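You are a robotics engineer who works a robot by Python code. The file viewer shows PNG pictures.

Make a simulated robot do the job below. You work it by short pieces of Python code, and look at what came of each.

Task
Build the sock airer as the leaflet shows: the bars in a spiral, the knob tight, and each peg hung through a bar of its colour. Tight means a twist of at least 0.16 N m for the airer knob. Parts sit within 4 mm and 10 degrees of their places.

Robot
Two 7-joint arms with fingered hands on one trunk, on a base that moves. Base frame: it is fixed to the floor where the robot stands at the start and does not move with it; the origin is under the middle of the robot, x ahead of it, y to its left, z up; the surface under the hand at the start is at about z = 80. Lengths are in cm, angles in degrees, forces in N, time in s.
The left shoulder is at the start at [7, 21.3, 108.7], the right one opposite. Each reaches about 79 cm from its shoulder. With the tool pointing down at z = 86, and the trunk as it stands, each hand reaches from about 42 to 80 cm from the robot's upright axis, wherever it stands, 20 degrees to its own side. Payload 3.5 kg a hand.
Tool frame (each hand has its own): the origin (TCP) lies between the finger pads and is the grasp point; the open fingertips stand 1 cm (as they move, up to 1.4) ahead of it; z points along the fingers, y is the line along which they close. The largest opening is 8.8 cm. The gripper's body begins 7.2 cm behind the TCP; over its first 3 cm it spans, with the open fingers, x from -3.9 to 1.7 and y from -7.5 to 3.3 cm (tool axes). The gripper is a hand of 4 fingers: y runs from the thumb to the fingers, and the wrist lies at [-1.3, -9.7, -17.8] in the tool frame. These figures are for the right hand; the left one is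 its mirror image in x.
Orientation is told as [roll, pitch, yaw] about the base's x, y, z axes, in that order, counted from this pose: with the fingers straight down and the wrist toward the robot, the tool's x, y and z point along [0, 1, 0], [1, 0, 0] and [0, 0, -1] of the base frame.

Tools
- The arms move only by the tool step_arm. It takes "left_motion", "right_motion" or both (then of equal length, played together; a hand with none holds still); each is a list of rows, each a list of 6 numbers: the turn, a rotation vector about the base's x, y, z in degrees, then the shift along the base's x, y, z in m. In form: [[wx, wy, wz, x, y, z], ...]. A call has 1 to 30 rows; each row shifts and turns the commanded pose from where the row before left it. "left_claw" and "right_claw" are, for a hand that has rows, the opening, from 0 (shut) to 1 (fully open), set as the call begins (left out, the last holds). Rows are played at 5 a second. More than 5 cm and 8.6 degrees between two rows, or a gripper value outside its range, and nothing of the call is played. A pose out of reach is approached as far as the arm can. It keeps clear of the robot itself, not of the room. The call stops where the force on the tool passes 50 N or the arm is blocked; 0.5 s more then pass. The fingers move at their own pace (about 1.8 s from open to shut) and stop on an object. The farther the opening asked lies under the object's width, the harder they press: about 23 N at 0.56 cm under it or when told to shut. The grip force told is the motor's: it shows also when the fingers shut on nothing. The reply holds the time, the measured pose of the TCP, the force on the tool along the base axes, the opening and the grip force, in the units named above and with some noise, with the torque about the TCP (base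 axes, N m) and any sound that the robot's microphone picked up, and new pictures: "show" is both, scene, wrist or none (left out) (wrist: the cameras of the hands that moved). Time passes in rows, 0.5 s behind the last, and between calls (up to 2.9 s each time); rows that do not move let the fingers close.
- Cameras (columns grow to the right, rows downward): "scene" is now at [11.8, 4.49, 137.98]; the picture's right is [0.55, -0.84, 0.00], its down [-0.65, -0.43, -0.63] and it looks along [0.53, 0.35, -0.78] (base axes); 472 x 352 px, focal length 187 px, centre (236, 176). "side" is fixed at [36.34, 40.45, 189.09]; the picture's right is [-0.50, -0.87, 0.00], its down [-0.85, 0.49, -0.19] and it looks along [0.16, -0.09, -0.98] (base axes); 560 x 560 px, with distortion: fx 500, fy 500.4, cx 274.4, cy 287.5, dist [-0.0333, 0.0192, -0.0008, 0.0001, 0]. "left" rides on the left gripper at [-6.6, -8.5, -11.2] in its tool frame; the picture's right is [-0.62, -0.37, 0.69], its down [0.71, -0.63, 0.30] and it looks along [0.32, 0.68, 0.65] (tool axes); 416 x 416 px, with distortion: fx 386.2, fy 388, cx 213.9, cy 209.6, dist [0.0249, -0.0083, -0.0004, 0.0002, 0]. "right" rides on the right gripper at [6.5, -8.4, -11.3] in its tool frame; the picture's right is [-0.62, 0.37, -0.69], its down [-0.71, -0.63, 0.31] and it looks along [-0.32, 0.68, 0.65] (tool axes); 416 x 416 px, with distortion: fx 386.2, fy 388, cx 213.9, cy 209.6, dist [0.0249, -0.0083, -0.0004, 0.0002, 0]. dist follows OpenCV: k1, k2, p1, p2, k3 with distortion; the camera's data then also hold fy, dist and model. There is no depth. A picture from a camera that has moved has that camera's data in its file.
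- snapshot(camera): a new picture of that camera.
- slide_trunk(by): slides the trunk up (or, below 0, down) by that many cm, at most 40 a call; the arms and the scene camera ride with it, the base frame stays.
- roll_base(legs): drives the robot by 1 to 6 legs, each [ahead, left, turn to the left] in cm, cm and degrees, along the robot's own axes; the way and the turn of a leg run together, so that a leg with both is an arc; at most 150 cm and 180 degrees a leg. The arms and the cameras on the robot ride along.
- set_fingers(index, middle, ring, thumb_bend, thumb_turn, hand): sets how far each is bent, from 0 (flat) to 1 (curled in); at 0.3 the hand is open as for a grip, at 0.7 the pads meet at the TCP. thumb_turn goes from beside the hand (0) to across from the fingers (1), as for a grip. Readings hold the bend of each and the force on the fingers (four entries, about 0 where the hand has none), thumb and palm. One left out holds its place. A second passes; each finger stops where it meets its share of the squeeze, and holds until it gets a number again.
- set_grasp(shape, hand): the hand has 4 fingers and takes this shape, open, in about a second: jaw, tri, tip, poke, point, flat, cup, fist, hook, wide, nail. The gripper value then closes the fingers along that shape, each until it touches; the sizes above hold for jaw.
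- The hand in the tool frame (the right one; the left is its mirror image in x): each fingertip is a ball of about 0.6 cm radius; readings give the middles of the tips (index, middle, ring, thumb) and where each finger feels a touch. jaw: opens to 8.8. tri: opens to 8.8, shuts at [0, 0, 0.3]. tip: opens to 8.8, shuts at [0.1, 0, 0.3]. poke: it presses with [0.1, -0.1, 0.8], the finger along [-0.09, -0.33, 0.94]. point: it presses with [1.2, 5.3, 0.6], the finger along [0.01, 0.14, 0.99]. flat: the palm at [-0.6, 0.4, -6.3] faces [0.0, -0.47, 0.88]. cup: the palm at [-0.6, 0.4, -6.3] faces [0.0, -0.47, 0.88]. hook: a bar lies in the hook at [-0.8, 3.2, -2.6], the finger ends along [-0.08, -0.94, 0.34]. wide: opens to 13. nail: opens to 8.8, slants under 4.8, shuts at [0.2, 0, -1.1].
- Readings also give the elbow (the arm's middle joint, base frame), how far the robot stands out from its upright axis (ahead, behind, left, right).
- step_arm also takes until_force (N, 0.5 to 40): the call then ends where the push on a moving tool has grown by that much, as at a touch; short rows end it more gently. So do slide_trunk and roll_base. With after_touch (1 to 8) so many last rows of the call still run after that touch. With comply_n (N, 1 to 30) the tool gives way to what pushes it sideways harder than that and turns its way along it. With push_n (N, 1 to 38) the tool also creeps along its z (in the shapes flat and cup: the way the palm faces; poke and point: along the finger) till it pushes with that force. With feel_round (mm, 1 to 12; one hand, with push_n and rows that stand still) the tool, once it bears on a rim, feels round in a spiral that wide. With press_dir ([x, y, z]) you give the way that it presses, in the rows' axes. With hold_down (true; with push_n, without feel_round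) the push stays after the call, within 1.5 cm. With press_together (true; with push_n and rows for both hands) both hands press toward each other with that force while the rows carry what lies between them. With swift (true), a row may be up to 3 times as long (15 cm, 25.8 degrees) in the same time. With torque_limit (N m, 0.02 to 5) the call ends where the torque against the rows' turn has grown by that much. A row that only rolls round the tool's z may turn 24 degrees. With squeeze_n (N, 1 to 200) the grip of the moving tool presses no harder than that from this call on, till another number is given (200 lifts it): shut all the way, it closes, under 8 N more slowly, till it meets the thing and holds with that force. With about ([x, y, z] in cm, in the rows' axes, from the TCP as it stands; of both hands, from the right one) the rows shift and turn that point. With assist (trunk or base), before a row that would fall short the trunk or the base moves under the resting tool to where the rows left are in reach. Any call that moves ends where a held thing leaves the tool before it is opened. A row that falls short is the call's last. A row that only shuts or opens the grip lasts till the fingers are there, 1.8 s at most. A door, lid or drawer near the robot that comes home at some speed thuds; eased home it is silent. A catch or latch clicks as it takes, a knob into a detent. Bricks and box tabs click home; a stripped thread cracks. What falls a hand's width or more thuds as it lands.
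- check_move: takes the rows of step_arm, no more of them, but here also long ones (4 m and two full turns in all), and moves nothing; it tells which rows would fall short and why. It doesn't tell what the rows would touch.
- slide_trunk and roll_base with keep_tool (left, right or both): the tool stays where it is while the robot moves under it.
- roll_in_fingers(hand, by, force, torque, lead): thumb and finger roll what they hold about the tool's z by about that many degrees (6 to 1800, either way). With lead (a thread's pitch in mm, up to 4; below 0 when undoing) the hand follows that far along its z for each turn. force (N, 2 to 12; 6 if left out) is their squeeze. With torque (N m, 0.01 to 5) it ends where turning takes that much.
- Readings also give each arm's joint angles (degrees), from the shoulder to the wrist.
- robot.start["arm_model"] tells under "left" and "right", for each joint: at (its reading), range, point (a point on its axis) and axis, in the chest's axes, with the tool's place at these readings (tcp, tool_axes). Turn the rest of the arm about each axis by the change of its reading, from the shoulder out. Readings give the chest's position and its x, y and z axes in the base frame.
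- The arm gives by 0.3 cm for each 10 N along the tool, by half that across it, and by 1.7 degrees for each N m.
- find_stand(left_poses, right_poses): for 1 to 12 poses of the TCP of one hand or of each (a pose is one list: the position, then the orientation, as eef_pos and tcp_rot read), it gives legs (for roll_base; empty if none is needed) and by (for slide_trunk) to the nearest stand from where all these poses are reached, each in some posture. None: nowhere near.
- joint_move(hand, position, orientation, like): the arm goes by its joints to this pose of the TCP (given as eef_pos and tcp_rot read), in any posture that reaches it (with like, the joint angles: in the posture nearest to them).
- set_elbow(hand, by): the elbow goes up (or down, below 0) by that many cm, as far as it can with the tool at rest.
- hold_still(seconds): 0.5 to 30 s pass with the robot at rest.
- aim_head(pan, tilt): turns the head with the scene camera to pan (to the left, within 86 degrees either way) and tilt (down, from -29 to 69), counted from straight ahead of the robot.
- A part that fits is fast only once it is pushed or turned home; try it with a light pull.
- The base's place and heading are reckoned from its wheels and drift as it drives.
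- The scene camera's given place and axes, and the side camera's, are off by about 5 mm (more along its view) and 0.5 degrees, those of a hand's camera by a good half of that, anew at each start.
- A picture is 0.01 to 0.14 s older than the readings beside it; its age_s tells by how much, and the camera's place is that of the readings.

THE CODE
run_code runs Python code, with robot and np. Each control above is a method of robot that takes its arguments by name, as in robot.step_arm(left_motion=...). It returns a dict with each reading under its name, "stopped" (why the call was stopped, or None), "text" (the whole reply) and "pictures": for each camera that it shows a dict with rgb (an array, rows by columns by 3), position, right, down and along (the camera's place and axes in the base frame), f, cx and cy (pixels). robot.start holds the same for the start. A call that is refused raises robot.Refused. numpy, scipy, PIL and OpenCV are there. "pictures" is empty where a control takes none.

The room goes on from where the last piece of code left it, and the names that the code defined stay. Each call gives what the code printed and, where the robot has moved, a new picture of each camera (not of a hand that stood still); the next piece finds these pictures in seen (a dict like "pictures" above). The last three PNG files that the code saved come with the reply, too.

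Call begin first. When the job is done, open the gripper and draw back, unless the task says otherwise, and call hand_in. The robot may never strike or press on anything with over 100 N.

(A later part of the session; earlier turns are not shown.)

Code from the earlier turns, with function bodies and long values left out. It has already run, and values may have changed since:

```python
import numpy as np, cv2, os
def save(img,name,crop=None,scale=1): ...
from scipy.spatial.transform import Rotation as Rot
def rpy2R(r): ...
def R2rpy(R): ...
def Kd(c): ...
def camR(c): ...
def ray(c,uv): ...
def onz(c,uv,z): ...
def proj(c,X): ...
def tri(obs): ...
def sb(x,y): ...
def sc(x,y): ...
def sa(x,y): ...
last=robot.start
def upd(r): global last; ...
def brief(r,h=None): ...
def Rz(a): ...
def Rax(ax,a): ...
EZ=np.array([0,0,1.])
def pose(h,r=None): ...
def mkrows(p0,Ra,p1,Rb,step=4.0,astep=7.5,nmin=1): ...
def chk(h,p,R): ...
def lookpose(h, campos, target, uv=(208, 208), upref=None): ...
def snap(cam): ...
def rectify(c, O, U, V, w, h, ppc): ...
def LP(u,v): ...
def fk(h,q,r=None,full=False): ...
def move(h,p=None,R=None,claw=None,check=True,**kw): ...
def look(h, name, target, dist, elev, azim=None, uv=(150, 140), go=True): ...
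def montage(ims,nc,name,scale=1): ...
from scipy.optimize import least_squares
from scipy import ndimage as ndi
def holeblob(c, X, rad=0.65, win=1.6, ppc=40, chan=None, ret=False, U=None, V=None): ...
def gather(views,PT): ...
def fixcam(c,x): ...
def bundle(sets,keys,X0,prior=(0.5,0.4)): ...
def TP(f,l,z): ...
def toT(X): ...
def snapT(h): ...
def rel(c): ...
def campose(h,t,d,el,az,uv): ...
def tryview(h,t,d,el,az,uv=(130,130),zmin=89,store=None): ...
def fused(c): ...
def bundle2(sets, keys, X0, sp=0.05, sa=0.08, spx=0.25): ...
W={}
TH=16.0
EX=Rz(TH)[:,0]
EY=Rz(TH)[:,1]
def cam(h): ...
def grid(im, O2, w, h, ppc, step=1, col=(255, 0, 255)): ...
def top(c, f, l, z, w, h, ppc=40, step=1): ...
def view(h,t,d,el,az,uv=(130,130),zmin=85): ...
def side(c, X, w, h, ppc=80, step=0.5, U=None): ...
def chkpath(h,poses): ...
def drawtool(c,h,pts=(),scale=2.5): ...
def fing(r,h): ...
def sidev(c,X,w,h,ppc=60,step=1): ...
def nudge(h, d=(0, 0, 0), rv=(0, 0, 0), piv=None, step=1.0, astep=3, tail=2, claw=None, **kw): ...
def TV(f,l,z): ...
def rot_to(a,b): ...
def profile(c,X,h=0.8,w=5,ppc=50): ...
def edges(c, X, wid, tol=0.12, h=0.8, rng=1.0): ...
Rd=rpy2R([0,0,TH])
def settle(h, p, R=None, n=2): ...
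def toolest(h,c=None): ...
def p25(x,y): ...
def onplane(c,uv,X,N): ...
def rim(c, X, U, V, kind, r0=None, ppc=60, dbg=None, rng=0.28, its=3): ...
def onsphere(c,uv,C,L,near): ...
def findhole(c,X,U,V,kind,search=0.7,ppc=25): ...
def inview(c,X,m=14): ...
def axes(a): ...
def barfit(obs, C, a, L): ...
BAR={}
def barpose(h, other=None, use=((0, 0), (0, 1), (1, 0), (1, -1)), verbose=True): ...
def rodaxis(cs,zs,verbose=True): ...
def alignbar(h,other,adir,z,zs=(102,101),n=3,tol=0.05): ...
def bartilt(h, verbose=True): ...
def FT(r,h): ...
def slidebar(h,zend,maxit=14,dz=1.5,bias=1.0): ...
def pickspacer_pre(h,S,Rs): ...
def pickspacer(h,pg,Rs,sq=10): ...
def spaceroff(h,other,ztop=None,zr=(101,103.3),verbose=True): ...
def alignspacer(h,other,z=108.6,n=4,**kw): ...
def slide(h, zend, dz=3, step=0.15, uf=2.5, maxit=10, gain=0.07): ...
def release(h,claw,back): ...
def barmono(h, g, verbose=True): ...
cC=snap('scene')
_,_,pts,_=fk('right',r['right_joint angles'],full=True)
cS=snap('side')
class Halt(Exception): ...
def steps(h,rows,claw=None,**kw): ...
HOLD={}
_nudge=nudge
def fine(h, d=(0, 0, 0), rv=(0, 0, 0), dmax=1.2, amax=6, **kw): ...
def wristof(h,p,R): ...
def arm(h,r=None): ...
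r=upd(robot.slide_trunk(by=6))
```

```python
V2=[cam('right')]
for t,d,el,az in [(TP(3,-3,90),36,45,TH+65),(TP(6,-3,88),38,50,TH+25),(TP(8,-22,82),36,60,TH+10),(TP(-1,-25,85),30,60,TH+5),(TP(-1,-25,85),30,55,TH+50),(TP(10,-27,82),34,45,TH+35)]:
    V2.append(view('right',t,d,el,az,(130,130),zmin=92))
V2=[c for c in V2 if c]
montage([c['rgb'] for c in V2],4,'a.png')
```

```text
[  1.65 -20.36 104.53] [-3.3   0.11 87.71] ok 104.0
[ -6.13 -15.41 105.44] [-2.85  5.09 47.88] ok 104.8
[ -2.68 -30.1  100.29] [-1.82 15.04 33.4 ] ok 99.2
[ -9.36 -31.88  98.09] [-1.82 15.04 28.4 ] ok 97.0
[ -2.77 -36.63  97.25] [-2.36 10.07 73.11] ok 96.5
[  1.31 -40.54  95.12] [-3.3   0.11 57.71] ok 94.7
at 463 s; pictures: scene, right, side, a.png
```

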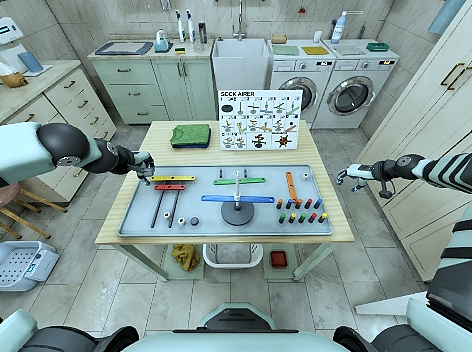

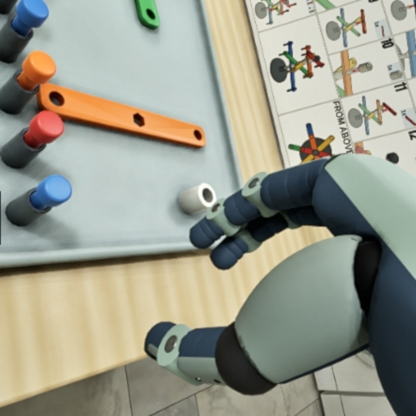

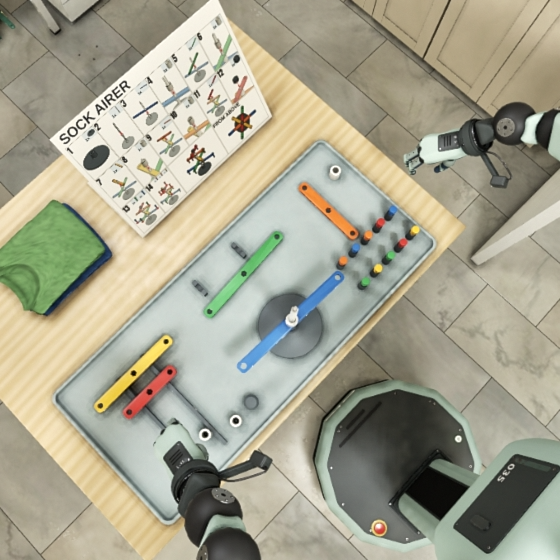

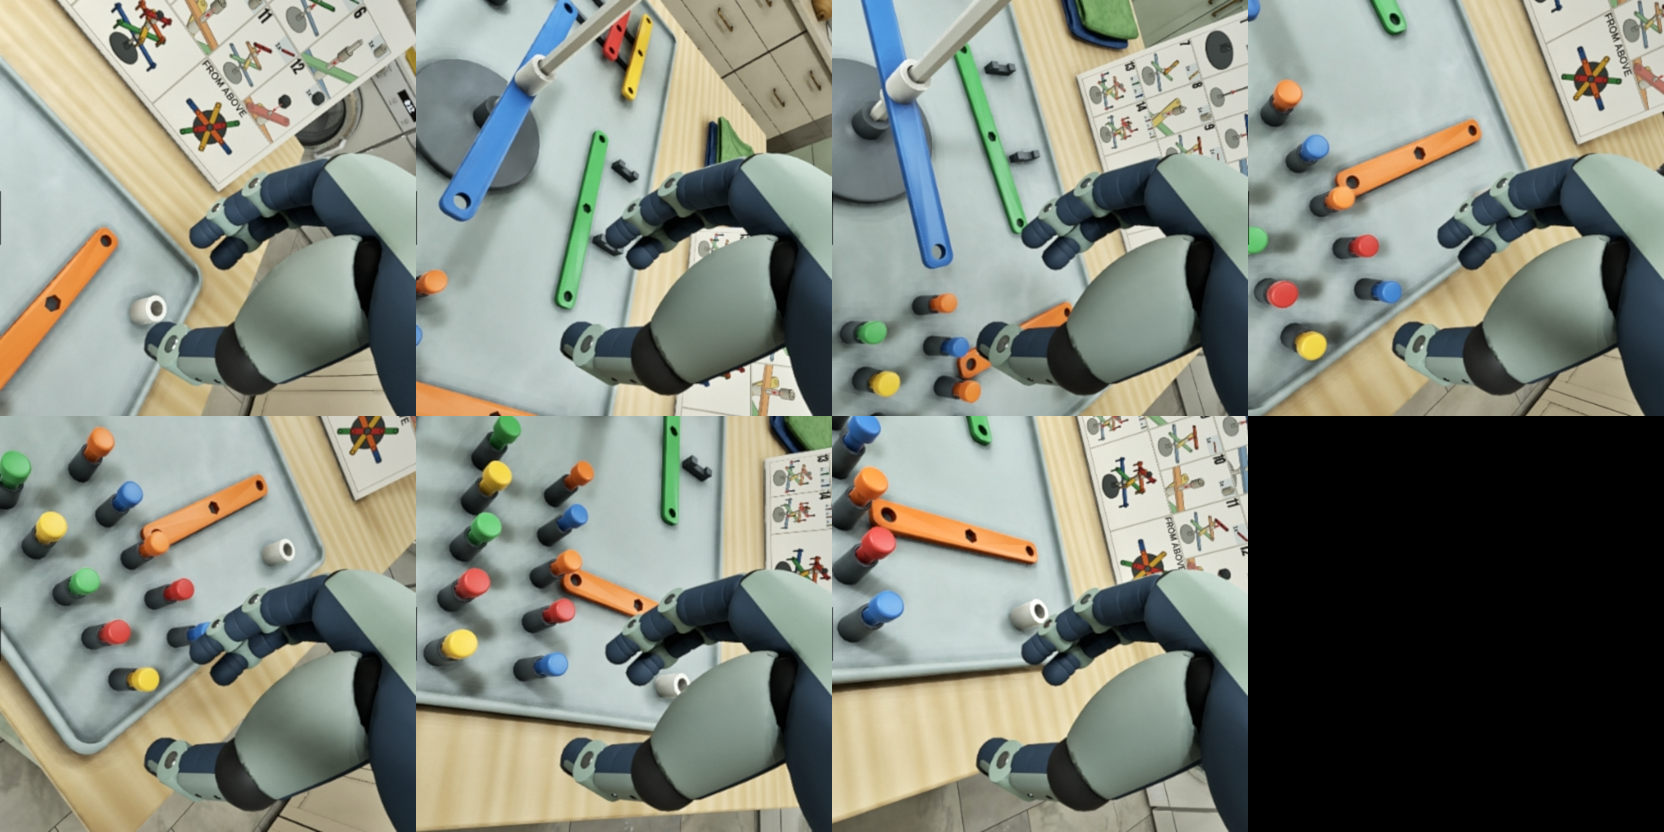

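```python
def mpx(i,x,y): return (x-416*(i%4),y-416*(i//4))
def locate(obs,kind,r0=None,U=None,V=None,z=None,dbg=None):
    U=-EY if U is None else U; V=EX if V is None else V
    X=tri(obs)[0] if z is None else np.mean([onz(c,uv,z) for c,uv in obs],0); o2=[]
    for c,uv in obs:
        o=rim(c,onz(c,uv,X[2]),U,V,kind,r0=r0,dbg=dbg); o2.append((c,proj(c,o[0])))
    if z is not None:
        Xs=np.array([onz(c,uv,z) for c,uv in o2]); return Xs.mean(0),np.linalg.norm(Xs-Xs.mean(0),axis=1)
    return tri(o2)
dbg=[]
def L_(name,lst,kind,**kw):
    X,e=locate([(V2[i],mpx(i,x,y)) for i,x,y in lst],kind,dbg=dbg,**kw); W[name]=X; print(name,toT(X),e); return X
L_('blR',[(1,462,201),(2,938,251)],'round',z=89.97); L_('blL',[(1,568,8)],'round',z=89.97)
L_('grC',[(1,587,208),(2,992,136),(5,674,431)],'hex',z=81.4); L_('grR',[(1,567,296),(2,1018,223),(3,1395,18),(5,671,513)],'round',z=81.4); L_('grL',[(1,601,137)],'round',z=81.4)
L_('orC',[(0,53,302),(3,1420,153),(4,214,508),(6,971,536)],'hex',U=EX,V=EY); L_('orF',[(0,106,241),(3,1473,130),(4,259,485),(6,1030,551)],'round'); L_('orN',[(3,1352,183),(5,575,581),(6,888,515)],'round')
L_('sp4',[(0,156,308),(4,286,549),(6,1038,611)],'round',r0=0.72)
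montage(dbg,9,'a.png')
for n,(a,b) in dict(bl=('blL','blR'),gr=('grL','grR'),orr=('orF','orN')).items():
    d=W[a]-W[b]; print(n,np.linalg.norm(d)/2,np.degrees(np.arctan2(d[1],d[0]))-TH,toT((W[a]+W[b])/2))
montage([sidev(c,TP(0,0,97),5,16,60,1) for c in (V2[1],V2[2])],2,'b.png')
```

```text
blR [ -1.09 -13.01  89.97] [0.08 0.08]
blL [ 0.03 13.   89.97] [0.]
grC [14.85 -1.25 81.4 ] [0.03 0.06 0.03]
grR [ 15.54 -12.35  81.4 ] [0.07 0.1  0.16 0.04]
grL [14.21  9.93 81.4 ] [0.]
orC [ 11.58 -24.9   81.45] [0.07 0.1  0.05 0.07]
orF [ 19.17 -25.04  81.43] [0.06 0.1  0.07 0.05]
orN [  4.15 -24.72  81.24] [0.02 0.05 0.04]
sp4 [ 16.54 -32.39  83.47] [0.03 0.04 0.07]
bl 13.019230057929434 87.53850667923754 [-0.53 -0.01 89.97]
gr 11.157219250769444 93.43636340259559 [14.87 -1.21 81.4 ]
orr 7.511684391363228 -1.2148543675346186 [ 11.66 -24.88  81.34]
at 463 s; pictures: a.png, b.png
```

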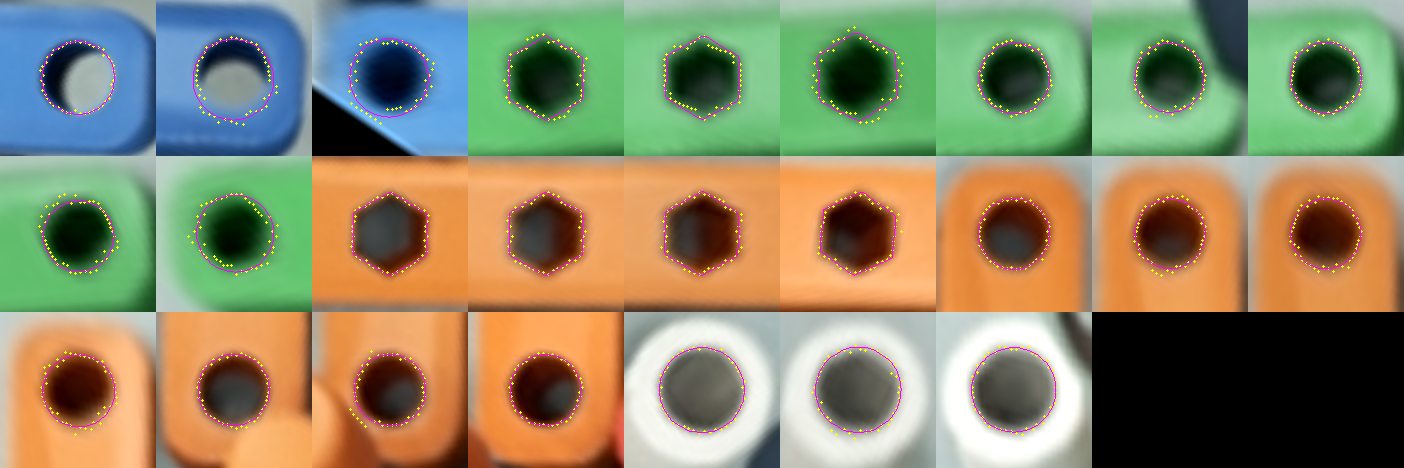

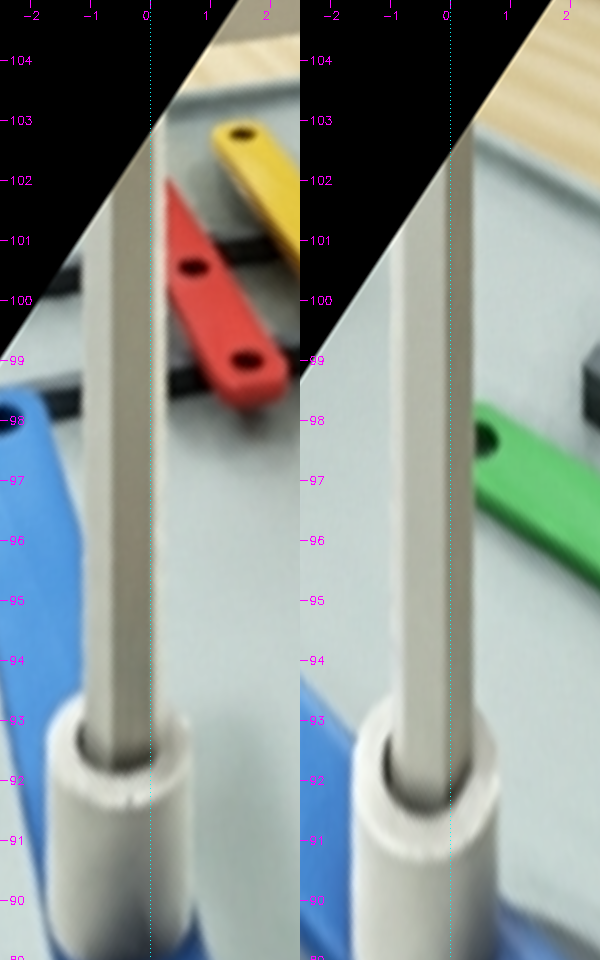

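```python
ROD=np.array([-0.45,0.03]); RODYAW=-2.4
gd=Rz(3.4)@(-EY)   # from the middle to the right end
G=TP(14.87,-1.22,81.4); Rq=Rz(3.4)@Rax(EY,-1.0)@Rd
pg=G+gd*8.4; pg[2]=81.65; print(toT(pg),toT(wristof('right',pg,Rq)))
move('right',TP(12,-20,97),Rq,claw=0.39,step=3); move('right',pg+EZ*5,Rq,step=2,until_force=3); arm('right')
move('right',pg+EZ*1.0,Rq,step=0.8,until_force=3,tail=2); settle('right',pg+EZ*1.0,Rq)
r=nudge('right',-EZ*1.3,step=0.08,until_force=2.5,tail=0); print(toT(toolest('right')[0])); arm('right')
r=steps('right',[[0]*6]*8,claw=0,squeeze_n=12,push_n=3); fing(r,'right'); print(FT(r,'right'),toT(toolest('right')[0]))
HOLD['right']=1.3
Lend=G-gd*12.3-EZ*0.8
r=nudge('right',(0,0,0),np.cross(gd,EZ)*3.6,piv=Lend,astep=0.5); fing(r,'right'); print(FT(r,'right'),toT(toolest('right')[0]))
```

```text
[15.37 -9.61 81.65] [  5.45 -11.5   99.28]
right elbow [-16.42 -16.45 123.57] j5 [  0.53 -11.99 109.72] wrist [  5.49 -11.71 104.46] q [100.7, -7.2, 9.4, 56.8, 9.3, -5.4, -1.7]
[15.45 -9.55 81.69]
right elbow [-16.52 -16.06 118.61] j5 [  0.52 -11.81 104.79] wrist [  5.49 -11.52  99.54] q [91.0, -8.1, 7.9, 47.0, 8.7, -5.6, -2.5]
tips [[0.78, 1.49, 0.22], [-0.81, 1.55, 0.38], [-2.06, -0.36, -5.46], [-0.06, -1.61, 0.19]] ff [6.8, 4.9, 0.0, 0.1, 15.1, 0.0] gap 1.94 gf 11.9 {'right_touch': [[0.83, 1.04, 0.39], [-0.78, 1.08, 0.36], None, [-0.06, -1.4, 0.41]]}
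[-0.41  0.12  2.68] [15.46 -9.59 81.59]
tips [[0.78, 1.49, 0.22], [-0.81, 1.55, 0.38], [-2.06, -0.36, -5.46], [0.04, -1.77, 0.14]] ff [6.6, 5.0, 0.0, 0.1, 11.7, 0.0] gap 1.95 gf 11.9 {'right_touch': [[0.81, 1.07, 0.32], [-0.73, 1.07, 0.33], None, [0.01, -1.29, 0.16]]}
[ 0.19 -0.12 -0.13] [15.3  -9.48 82.83]
at 485 s; pictures: scene, right, side
```

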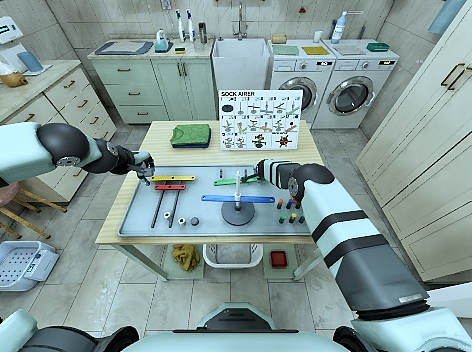

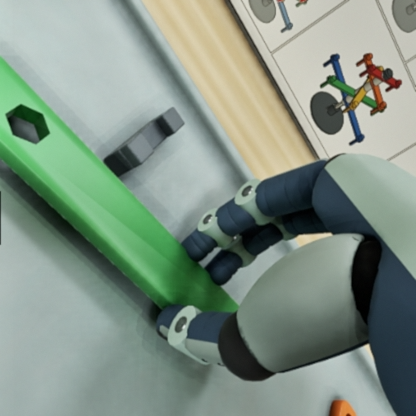

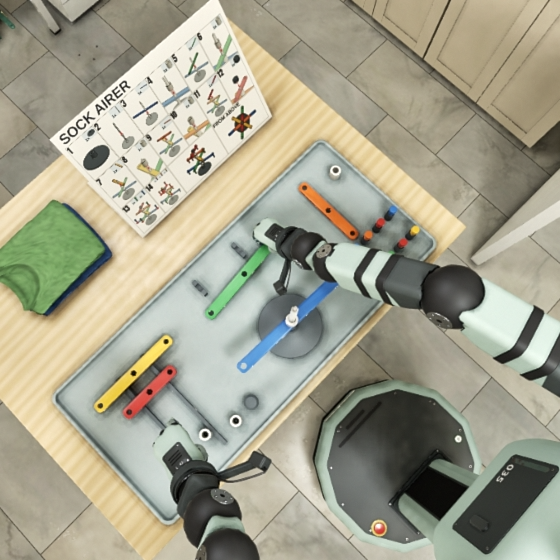

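```python
r=nudge('right',TV(0,-11.6,0),step=0.4,until_force=4); fing(r,'right'); print(r['stopped'],toT(toolest('right')[0]))
if not r['stopped']:
    r=nudge('right',(0,0,0),-np.cross(gd,EZ)*1.5,piv=Lend-EY*11.6,astep=0.25,until_force=2); print(r['stopped'],toT(toolest('right')[0]),FT(r,'right'))
    HOLD['right']=None
    r=steps('right',[[0]*6]*3,claw=0.39); r=nudge('right',TV(0,2.5,4.5),step=0.7)
c=cam('right'); cS=snap('side'); save(cS['rgb'],'a.png',(220,160,380,320),5)
```

```text
tips [[0.73, 1.49, 0.25], [-0.71, 1.48, 0.32], [-2.07, -0.32, -5.63], [0.19, -1.72, 0.22]] ff [6.8, 4.7, 0.0, 0.1, 11.5, 0.0] gap 1.92 gf 11.9 {'right_touch': [[0.69, 1.12, 0.3], [-0.67, 1.24, 0.34], None, [0.16, -1.27, 0.17]]}
None [ 15.47 -20.92  82.78]
None [ 15.36 -20.99  82.32] [0.25 0.54 0.36]
at 498 s; pictures: scene, right, side, a.png
```

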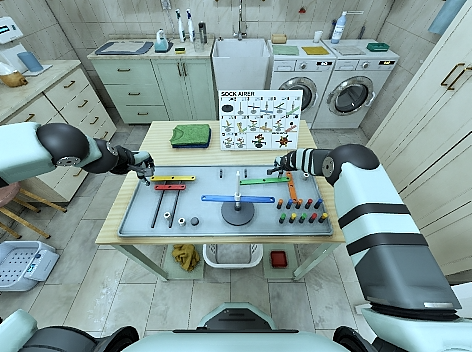

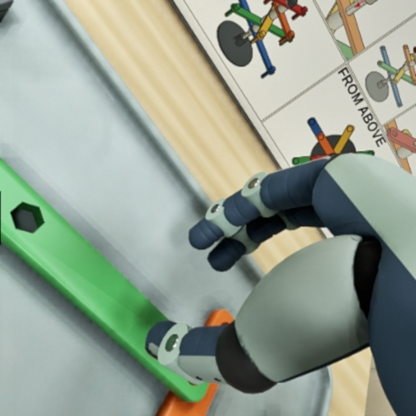

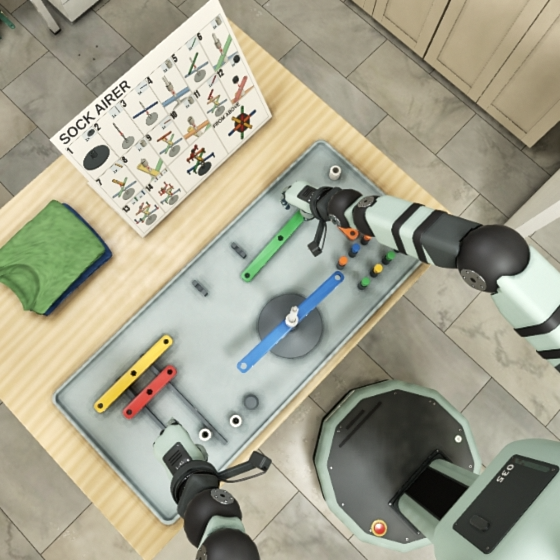

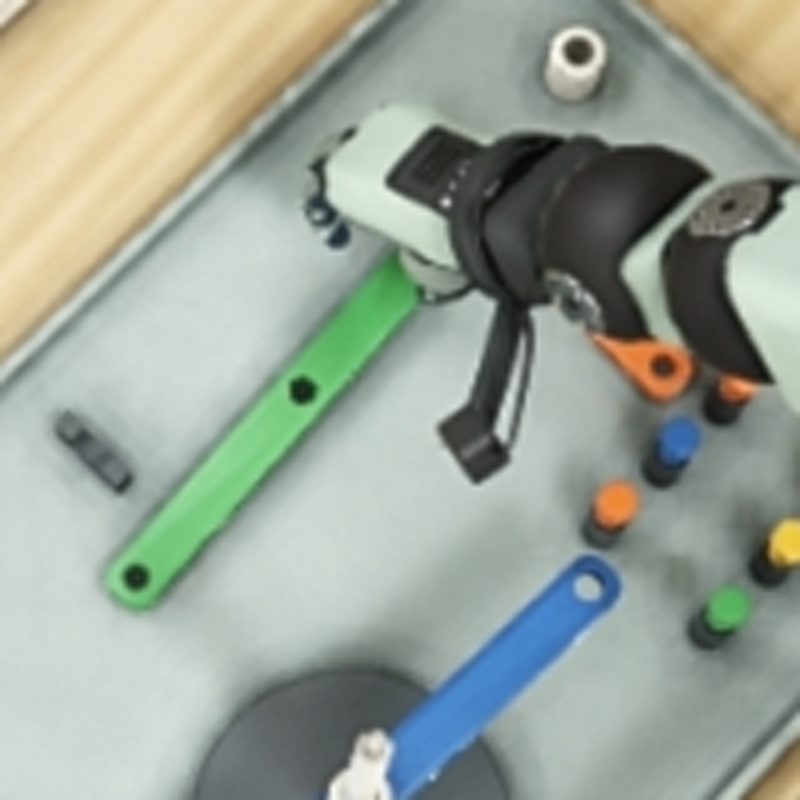

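```python
def edgehead(c,C,a,span=(-2,4),hw=1.12):
    # heading error of the bar from its far long edge (the one with no side face in view), a along the bar
    U,V=axes(a); ppc=40; s0,s1=span; O=C+U*(s0+s1)/2
    im=rectify(c,O,U,V,s1-s0,4,ppc).astype(np.float32); sg=1 if (C-c['position'])@V>0 else -1
    g=np.linalg.norm(ndi.gaussian_filter(im,(1.2,3,0),order=(1,0,0)),axis=2); ys=2-(np.arange(im.shape[0])+.5)/ppc; xs=s0+(np.arange(im.shape[1])+.5)/ppc
    m=np.abs(ys-sg*hw)<0.45; e=ys[m][g[m].argmax(0)]
    s=least_squares(lambda v:v[0]+v[1]*xs-e,[sg*hw,0],loss='cauchy',f_scale=0.03)
    return np.degrees(np.arctan(s.x[1])),s.x[0],np.median(np.abs(s.fun))
a=Rz(3.4)@(-EY)*np.cos(np.radians(2))+EZ*np.sin(np.radians(2)); U,V=axes(a)
X=findhole(c,onz(c,(27,218),81.82),U,V,'hex',0.4); dbg=[]; o=rim(c,X,U,V,'hex',dbg=dbg); G=o[0]; print(toT(G),o[1:]); eh=edgehead(c,G,a,(-6,0)); print(eh)
assert abs(eh[0])<4 and eh[2]<0.04 and np.linalg.norm(toT(G)[:2]-[14.9,-12.8])<1
a=Rz(eh[0])@a; U,V=axes(a); N=np.cross(U,V); N=N*np.sign(N[2])
Rq=np.array([-a,np.cross(-N,-a),-N]).T; print(R2rpy(Rq))
pg=G+a*4.3-N*0.4+N*0.28; print(toT(pg))
move('right',pg+EZ*1.8,Rq,step=1,until_force=3,tail=2); settle('right',pg+EZ*1.8,Rq)
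r=nudge('right',-EZ*1.8,step=0.15,until_force=2.5); print(r['stopped']); settle('right',pg,Rq); print(toT(toolest('right')[0]))
r=steps('right',[[0]*6]*5,claw=0,squeeze_n=24); fing(r,'right'); HOLD['right']=1.3
BAR.update(L=11.2,C=np.array([4.3,0,-0.12]),a=np.array([-1.,0,0]),piv=np.array([0,0,-0.12]))
C,a=barmono('right',4.3)
r=nudge('right',EZ*2,step=0.3); fing(r,'right'); C,a=barmono('right',4.3)
upd(robot.hold_still(seconds=2)); C,a=barmono('right',4.3)
```

```text
[ 14.76 -12.52  81.82] (np.float64(0.6158019948485234), np.float64(-0.2883311619086582), np.float64(0.001555496622009045))
(np.float64(0.026087078586144966), np.float64(-1.136503203794144), np.float64(0.0006829581675251717))
[-2.    0.   19.43]
[ 15.01 -16.81  81.85]
None
[ 15.16 -16.7   81.98]
tips [[0.61, 1.42, 0.41], [-0.84, 1.39, 0.37], [-2.06, -0.54, -5.14], [-0.05, -1.76, 0.18]] ff [11.9, 10.2, 0.0, 0.0, 22.0, 0.0] gap 1.57 gf 22.8 {'right_touch': [[0.62, 1.13, 0.44], [-0.8, 0.97, 0.33], None, [0.02, -1.33, 0.27]]}
C [ 14.95 -12.53  81.71] tilt 4.91 head -177.21 [ 0.62 -1.22  0.01] in tool [4.18 0.07 0.08]
tips [[0.61, 1.42, 0.41], [-0.84, 1.39, 0.37], [-2.11, -0.36, -5.46], [-0.05, -1.76, 0.18]] ff [11.8, 10.4, 0.0, 0.0, 22.1, 0.0] gap 1.56 gf 22.3 {'right_touch': [[0.6, 1.08, 0.43], [-0.76, 0.97, 0.33], None, [-0.08, -1.3, 0.21]]}
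C [ 14.88 -12.64  83.5 ] tilt 7.69 head -176.18 [ 0.62 -1.91  0.  ] in tool [ 4.2  -0.02  0.28]
C [ 14.69 -12.74  83.5 ] tilt 7.89 head -173.35 [ 0.62 -1.9   0.01] in tool [ 4.1  -0.22  0.29]
at 511 s; pictures: scene, right, side
```

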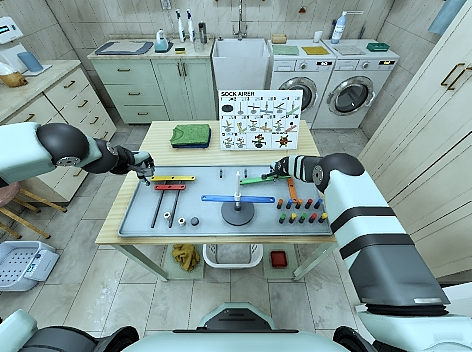

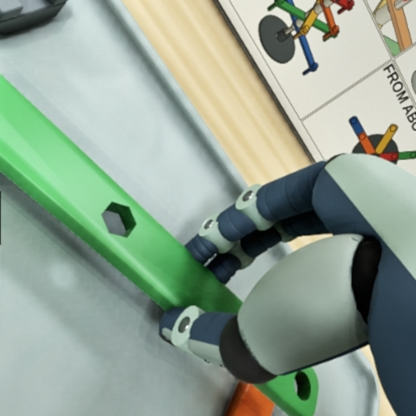

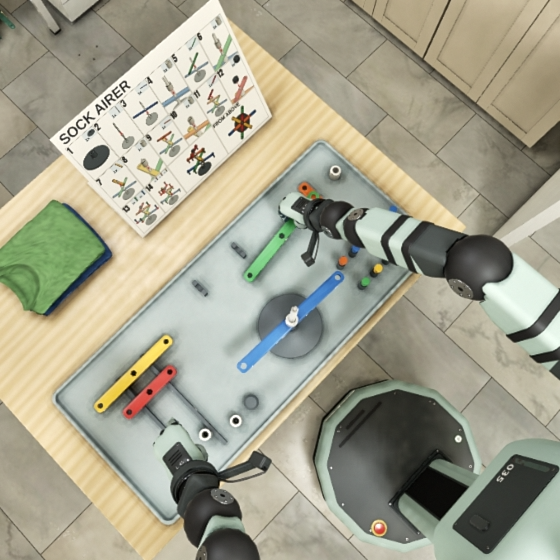

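```python
fing(last,'right')
r=nudge('right',-EZ*2.0,step=0.2,until_force=2.5); print(r['stopped'],toT(toolest('right')[0])); HOLD['right']=None
r=steps('right',[[0]*6]*3,claw=0.36); c=cam('right')
a=Rz(3.4)@(-EY)*np.cos(np.radians(2))+EZ*np.sin(np.radians(2)); U,V=axes(a)
X=findhole(c,G,U,V,'hex',0.7); o=rim(c,X,U,V,'hex'); G=o[0]; eh=edgehead(c,G,a,(-4,1)); print(toT(G),o[1:],eh)
assert abs(eh[0])<6 and eh[2]<0.04 and o[3]<0.01
a=Rz(eh[0])@a; U,V=axes(a); N=np.cross(U,V); N=N*np.sign(N[2])
Rq=Rax(-a,-2.0)@np.array([-a,np.cross(-N,-a),-N]).T; print(R2rpy(Rq))
pg=G+a*4.3-N*0.45+N*0.27; print(toT(pg))
pe,Re=toolest('right'); r=fine('right',pg-pe,Rot.from_matrix(Rq@Re.T).as_rotvec(degrees=True),step=0.1,until_force=3); settle('right',pg,Rq); print(toT(toolest('right')[0]),r['stopped'])
r=steps('right',[[0]*6]*5,claw=0,squeeze_n=24); fing(r,'right'); HOLD['right']=1.3
p,R=toolest('right'); print(toT(p),'bar top in tool',R.T@(G+a*4.3-p))
zt=(R.T@(G+a*4.3-p))[2]
BAR.update(L=11.2,C=np.array([4.3,0,zt]),a=np.array([-1.,0,0]),piv=np.array([0,-0.1,zt]))
C,a=barmono('right',4.3)
r=nudge('right',EZ*2,step=0.3); fing(r,'right'); C,a=barmono('right',4.3)
upd(robot.hold_still(seconds=3)); C,a=barmono('right',4.3); fing(last,'right')
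```

```text
tips [[0.56, 1.32, 0.36], [-0.84, 1.39, 0.37], [-2.11, -0.36, -5.46], [-0.22, -1.61, 0.2]] ff [11.5, 11.9, 0.0, 0.0, 23.3, 0.1] gap 1.56 gf 23.6 {'right_touch': [[0.54, 1.0, 0.3], [-0.75, 0.98, 0.19], None, [-0.09, -1.38, 0.17]]}
None [ 15.07 -16.76  81.87]
[ 14.6  -12.53  81.82] (np.float64(0.6136373162944965), np.float64(-0.03456843073358142), np.float64(0.0024097967865979175)) (np.float64(0.4274961987112424), np.float64(-1.111345043435615), np.float64(0.007929920267670587))
[-2.  -2.  19.9]
[ 14.89 -16.83  81.79]
[ 14.88 -16.86  81.87] None
tips [[0.63, 1.43, 0.28], [-0.61, 1.4, 0.32], [-2.12, -0.62, -5.17], [0.01, -1.57, 0.15]] ff [9.7, 11.3, 0.1, 0.0, 21.0, 0.0] gap 1.74 gf 23.3 {'right_touch': [[0.75, 1.03, 0.3], [-0.56, 1.12, 0.29], None, [-0.02, -1.28, 0.29]]}
[ 14.87 -16.86  81.86] bar top in tool [ 0.03  0.03 -0.11]
C [ 14.63 -12.62  81.72] tilt 3.37 head -178.23 [0.62 0.19 0.  ] in tool [ 4.25  0.04 -0.  ]
tips [[0.63, 1.43, 0.28], [-0.61, 1.4, 0.32], [-2.1, -0.44, -5.57], [0.01, -1.57, 0.15]] ff [9.4, 11.6, 0.0, 0.0, 21.0, 0.0] gap 1.72 gf 23.4 {'right_touch': [[0.7, 1.07, 0.26], [-0.62, 1.11, 0.28], None, [-0.03, -1.33, 0.21]]}
C [ 14.6  -12.52  83.53] tilt 5.41 head -177.26 [ 0.62 -0.42  0.  ] in tool [ 4.27 -0.04  0.14]
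C [ 14.61 -12.55  83.5 ] tilt 5.73 head -177.47 [ 0.62 -0.32  0.  ] in tool [ 4.27 -0.03  0.17]
tips [[0.63, 1.43, 0.28], [-0.61, 1.4, 0.32], [-2.1, -0.44, -5.57], [0.01, -1.57, 0.15]] ff [9.5, 11.5, 0.0, 0.0, 20.8, 0.0] gap 1.72 gf 22.9 {'right_touch': [[0.61, 1.11, 0.28], [-0.55, 0.96, 0.29], None, [-0.08, -1.33, 0.19]]}
at 523 s; pictures: scene, side
```

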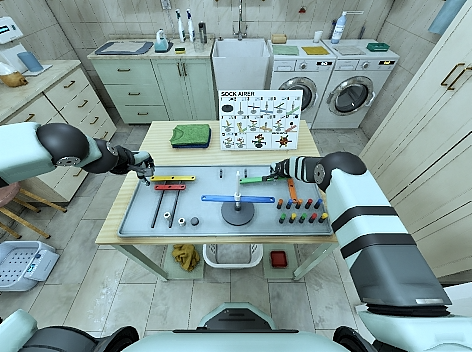

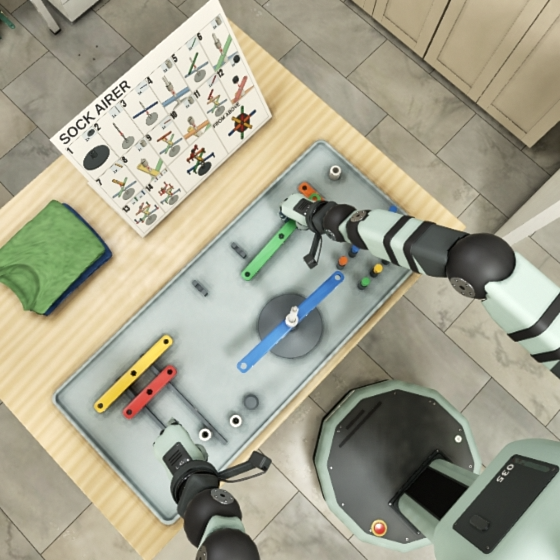

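```python
def barframe(a):
    U,V=axes(a); N=np.cross(U,V); N=N*np.sign(N[2]); return np.array([a,np.cross(N,a),N]).T
def barpose_for(h,Cw,adir):
    # tool pose that puts the held bar's hole at Cw, level, along adir
    p,R=toolest(h); Rn=barframe(adir)@barframe(R@BAR['a']).T@R
    return np.array(Cw)-Rn@BAR['C'],Rn
ag=Rz(60+RODYAW)@(-EY)
pt,Rt=barpose_for('right',TP(ROD[0],ROD[1],109.3),ag); print(toT(pt),R2rpy(Rt),toT(wristof('right',pt,Rt)))
p1,R1=barpose_for('right',TP(12,-13,109.3),-EY)
print(chkpath('right',[(p1,R1),(pt,Rt),(pt-EZ*16,Rt)]))
move('right',p1,R1,step=2,astep=3); C,a=barmono('right',4.3)
move('right',pt,Rt,step=1.5,astep=4,tail=2); C,a=barmono('right',4.3); arm('right'); fing(last,'right')
move('left',TP(-4,26,114),Rz(-40)@Rd)
cL=view('left',TP(-1.5,1,107),33,28,TH-62,(130,130),zmin=110); cR=cam('right')
montage([cR['rgb'],cL['rgb']],2,'a.png',1.8)
```

```text
[  3.21  -2.17 109.19] [ 3.66 -1.91 74.6 ] [ -0.07 -12.22 126.54]
every row is in reach
right fingertips at the last pose, as now bent (base frame): [[49.4, 31.6, 93.0], [50.6, 31.2, 92.9], [51.9, 28.8, 98.5], [49.3, 28.5, 93.0]]
C [ 11.95 -12.92 109.47] tilt -1.14 head -178.48 [ 0.62 -0.59  0.  ] in tool [ 4.29 -0.13  0.1 ]
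C [ -0.67  -0.06 109.32] tilt -0.79 head -120.63 [ 0.62 -0.37  0.01] in tool [ 4.29 -0.14  0.1 ]
right elbow [-23.84 -21.48 141.04] j5 [ -5.06 -16.72 129.92] wrist [ -0.4  -12.36 126.52] q [138.2, 3.0, 13.4, 87.2, -24.2, -27.1, -36.2]
tips [[0.63, 1.43, 0.28], [-0.61, 1.4, 0.32], [-2.1, -0.44, -5.57], [0.01, -1.57, 0.15]] ff [9.3, 11.4, 0.0, 0.0, 20.8, 0.0] gap 1.71 gf 22.3 {'right_touch': [[0.7, 1.07, 0.36], [-0.52, 1.0, 0.28], None, [0.04, -1.3, 0.16]]}
[ -4.35  19.01 114.47] [  4.15 -15.54 -53.25] ok 113.6
at 534 s; pictures: scene, right, left, side, a.png
```

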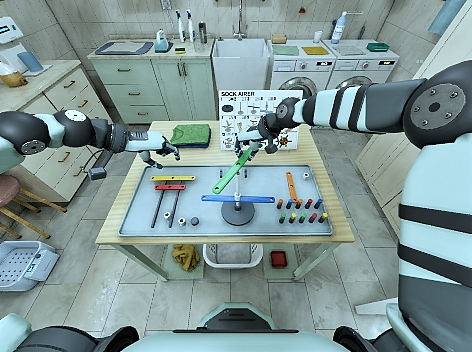

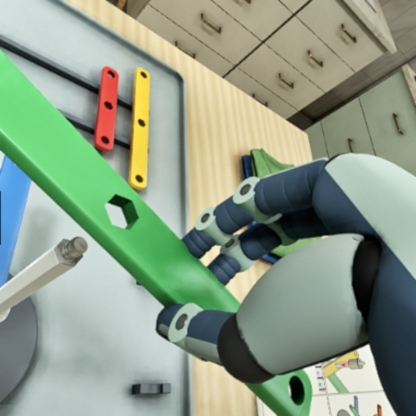

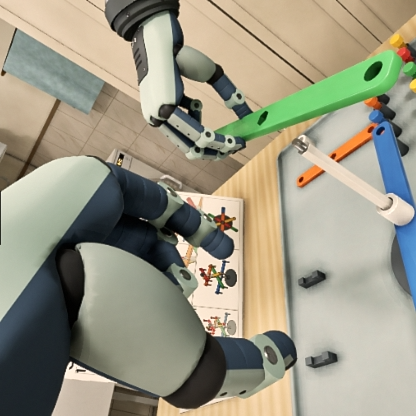

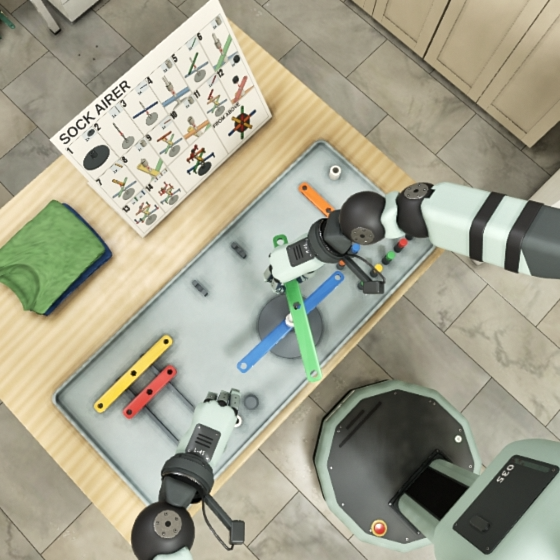

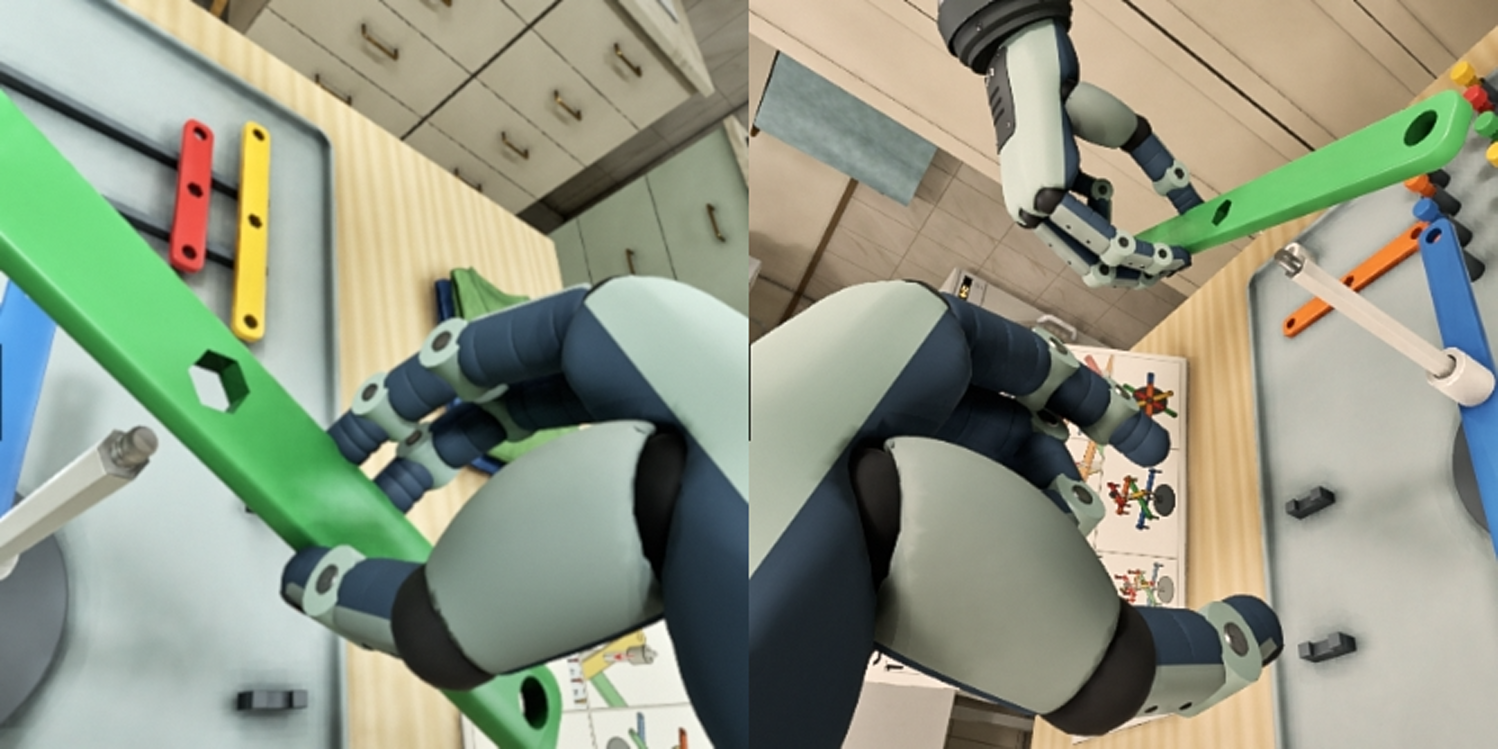

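```python
C,a=barpose('right','left'); montage(BAR['dbg'],4,'a.png',2)
print(rodaxis(BAR['cs'],(102,102)))
cR,cL=BAR['cs']
im=rectify(cR,TP(ROD[0],ROD[1],104.4),Rz(RODYAW)@(-EY),Rz(RODYAW)@EX,3,3,150)
t=np.radians(np.arange(7)*60+30); cv2.polylines(im,[np.c_[225+0.69*150*np.cos(t),225-0.69*150*np.sin(t)].astype(np.int32)],True,(255,0,255),1)
montage([im]+[sidev(c,TP(ROD[0],ROD[1],103),3,3,150,.5) for c in (cR,cL)],3,'b.png')
```

```text
t 533.9 C [ -0.62  -0.05 109.45] tilt -2.23 head -121.91 n 4 e 0.46 in tool [ 4.27 -0.12 -0.03] [-1.   -0.01 -0.02]
  rod 0.02 1.3 1.31 20.4
  rod 0.09 1.24 1.21 20.1
[-0.5  -0.06]
at 534 s; pictures: a.png, b.png
```

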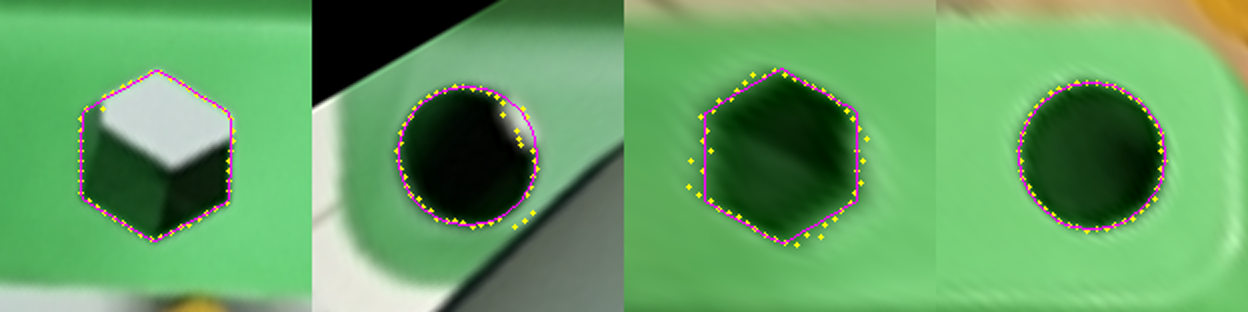

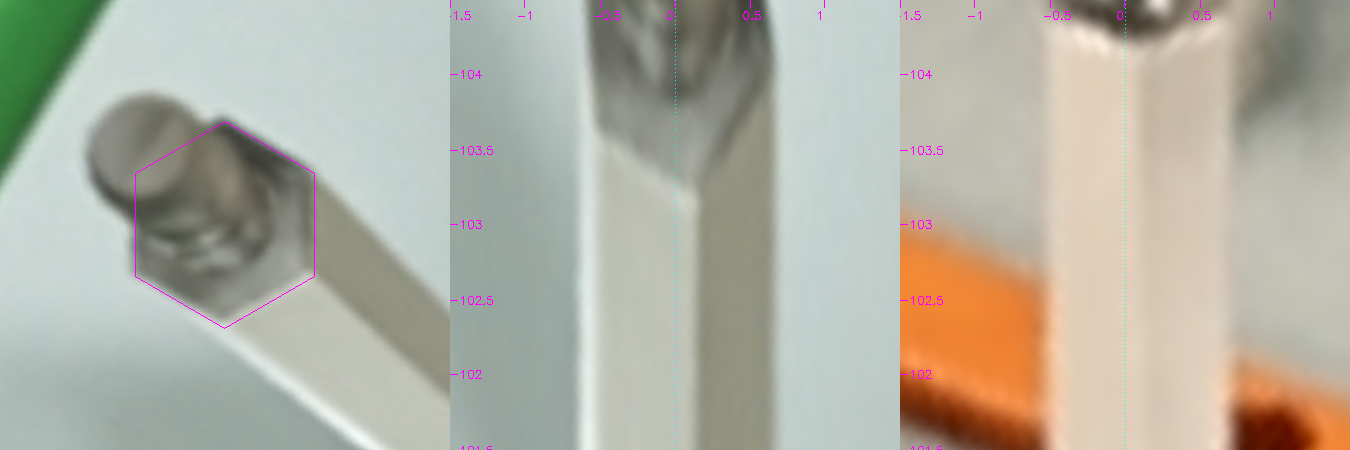

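```python
ROD=np.array([-0.48,-0.03])
def alignbar(h,other,adir,z,zs=(102,102),n=4,tol=0.06):
    for i in range(n+1):
        C,a=barpose(h,other); ax=rodaxis(BAR['cs'],zs,False); rv=rot_to(a,adir); d=TP(ax[0],ax[1],z)-C
        print('  axis',ax,'d',np.array([d@k for k in (EX,EY,EZ)]),'rv',rv)
        if np.linalg.norm(d[:2])<tol and abs(d[2])<0.2 and np.linalg.norm(rv)<1.0: return True
        if i==n: return np.linalg.norm(d[:2])<0.1 and np.linalg.norm(rv)<1.5
        if np.linalg.norm(rv)<0.6: rv=rv*0
        if i>0: d[:2]*=0.75
        d[2]=np.clip(d[2],-2,2)
        fine(h,d,rv,piv=C,step=0.5,astep=1.5)
ok=alignbar('right','left',ag+EZ*0.008,106.8); print(ok)
if ok:
    r=nudge('right',-EZ*3.0,step=0.1,until_force=1.8,tail=0); brief(r,'right')
montage([sidev(c,TP(ROD[0],ROD[1],103.5),5,10,90,.5) for c in (cam('right'),cam('left'))],2,'b.png')
```

```text
t 533.9 C [ -0.62  -0.05 109.45] tilt -2.22 head -121.90 n 4 e 0.47 in tool [ 4.27 -0.12 -0.03] [-1.   -0.01 -0.02]
  axis [-0.51 -0.06] d [ 0.11 -0.01 -2.65] rv [-0.75 -2.57 -0.5 ]
t 535.6 C [ -0.46   0.06 107.28] tilt 0.46 head -122.56 n 4 e 0.36 in tool [ 4.26 -0.09  0.01] [-1.   -0.01 -0.03]
  axis [-0.45  0.06] d [ 0.01  0.   -0.48] rv [-0.    0.    0.16]
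t 536.3 C [ -0.48  -0.06 106.73] tilt 1.75 head -121.69 n 3 e 0.64 in tool [ 4.2  -0.19  0.09] [-1.    0.   -0.05]
  axis [-0.42  0.01] d [0.06 0.07 0.07] rv [ 0.37  1.24 -0.71]
t 537.0 C [ -0.35  -0.01 106.79] tilt 0.95 head -122.63 n 3 e 0.24 in tool [ 4.2  -0.18  0.12] [-1.   -0.   -0.05]
  axis [-0.43  0.06] d [-0.07  0.07  0.01] rv [0.14 0.47 0.23]
t 537.7 C [ -0.51   0.02 106.79] tilt 0.73 head -122.51 n 3 e 0.68 in tool [ 4.2  -0.2   0.08] [-1.    0.   -0.05]
  axis [-0.46  0.08] d [0.04 0.06 0.01] rv [0.08 0.26 0.11]
True
right pos [49.55, 30.11, 103.75] rot [2.1, -1.8, 73.4] F [-1.5, 0.7, 0.6] T [-0.01, 0.01, -0.04] gap 1.68 gf 22.5 q [133.3, 0.9, 11.9, 89.4, -23.1, -18.8, -38.9]
at 545 s; pictures: scene, right, side, b.png
```

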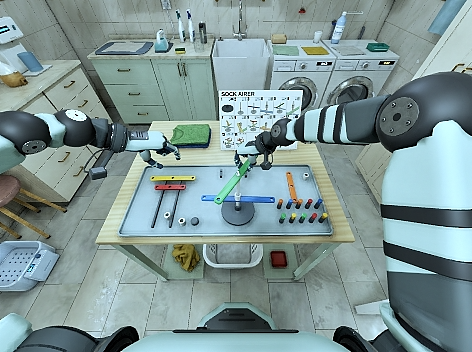

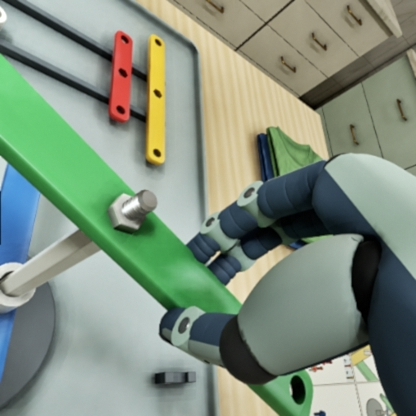

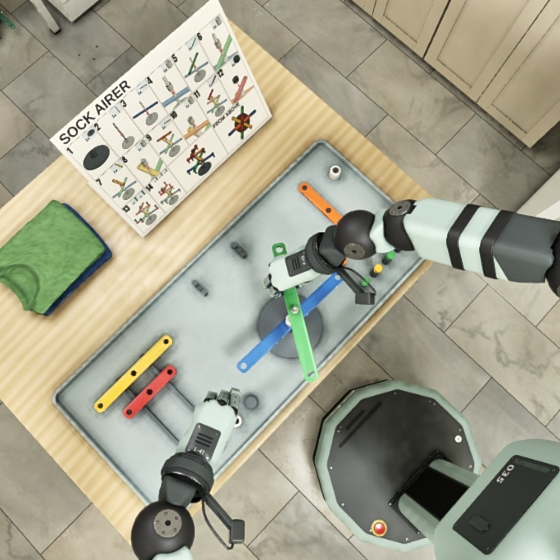

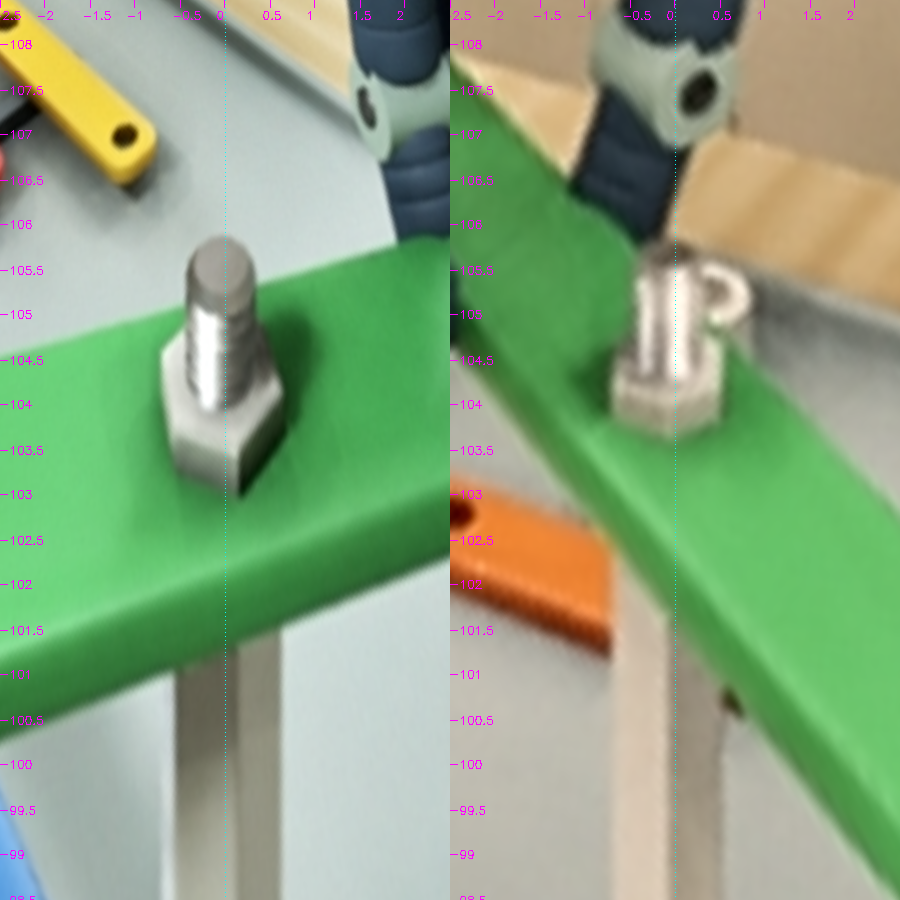

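```python
def slideb(h,zend,dz=1.5,step=0.1,uf=2.2,maxit=16,gain=0.08):
    for i in range(maxit):
        r=steps(h,[[0]*6]*4); F=FT(r,h); z=r[h+'_eef_pos'][2]; print('  tcp',toT(r[h+'_eef_pos']),'F',F,'T',r[h+'_ft_torque'])
        if z-zend<0.2: return True
        lat=np.sign(F[:2])*np.maximum(np.abs(F[:2])-0.3,0)*gain; lat=np.clip(lat,-.15,.15)
        if np.abs(lat).max()>0.02: nudge(h,TV(lat[0],lat[1],0),tail=0)
        r=nudge(h,-EZ*min(dz,z-zend),step=step,until_force=uf,tail=0)
        if r['stopped']:
            print('   stop',r[h+'_force'],r[h+'_eef_pos'][2])
            if r[h+'_eef_pos'][2]-zend<0.45: return True
            nudge(h,EZ*0.3,step=0.1,tail=0)
    return False
p,R=toolest('right'); zc=(p+R@BAR['C'])[2]; print(zc,p[2])
ok=slideb('right',p[2]-(zc-93.6),maxit=12); print(ok)
```

```text
103.83699268204666 103.77183689167941
  tcp [  3.05  -2.09 103.77] F [-0.8   0.92 -0.36] T [-0.02, 0.01, -0.04]
  tcp [  3.08  -2.04 102.27] F [-0.74 -0.01  0.11] T [-0.02, -0.02, 0.03]
  tcp [  3.11  -2.15 100.79] F [-0.35  0.49 -0.35] T [0.02, -0.02, -0.04]
  tcp [ 3.08 -2.07 99.3 ] F [ 0.02 -0.05 -0.47] T [-0.02, -0.06, -0.03]
  tcp [ 3.09 -2.25 97.76] F [-0.04  0.12 -0.24] T [0.0, 0.01, 0.02]
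  tcp [ 3.08 -2.1  96.28] F [-0.09  0.23 -0.4 ] T [-0.01, 0.0, -0.02]
  tcp [ 3.14 -2.15 94.72] F [-0.48  0.24 -0.37] T [0.01, -0.01, 0.02]
  tcp [ 3.15 -2.07 93.64] F [-0.15  0.06 -0.21] T [0.01, -0.03, -0.03]
True
at 576 s; pictures: scene, right, side
```

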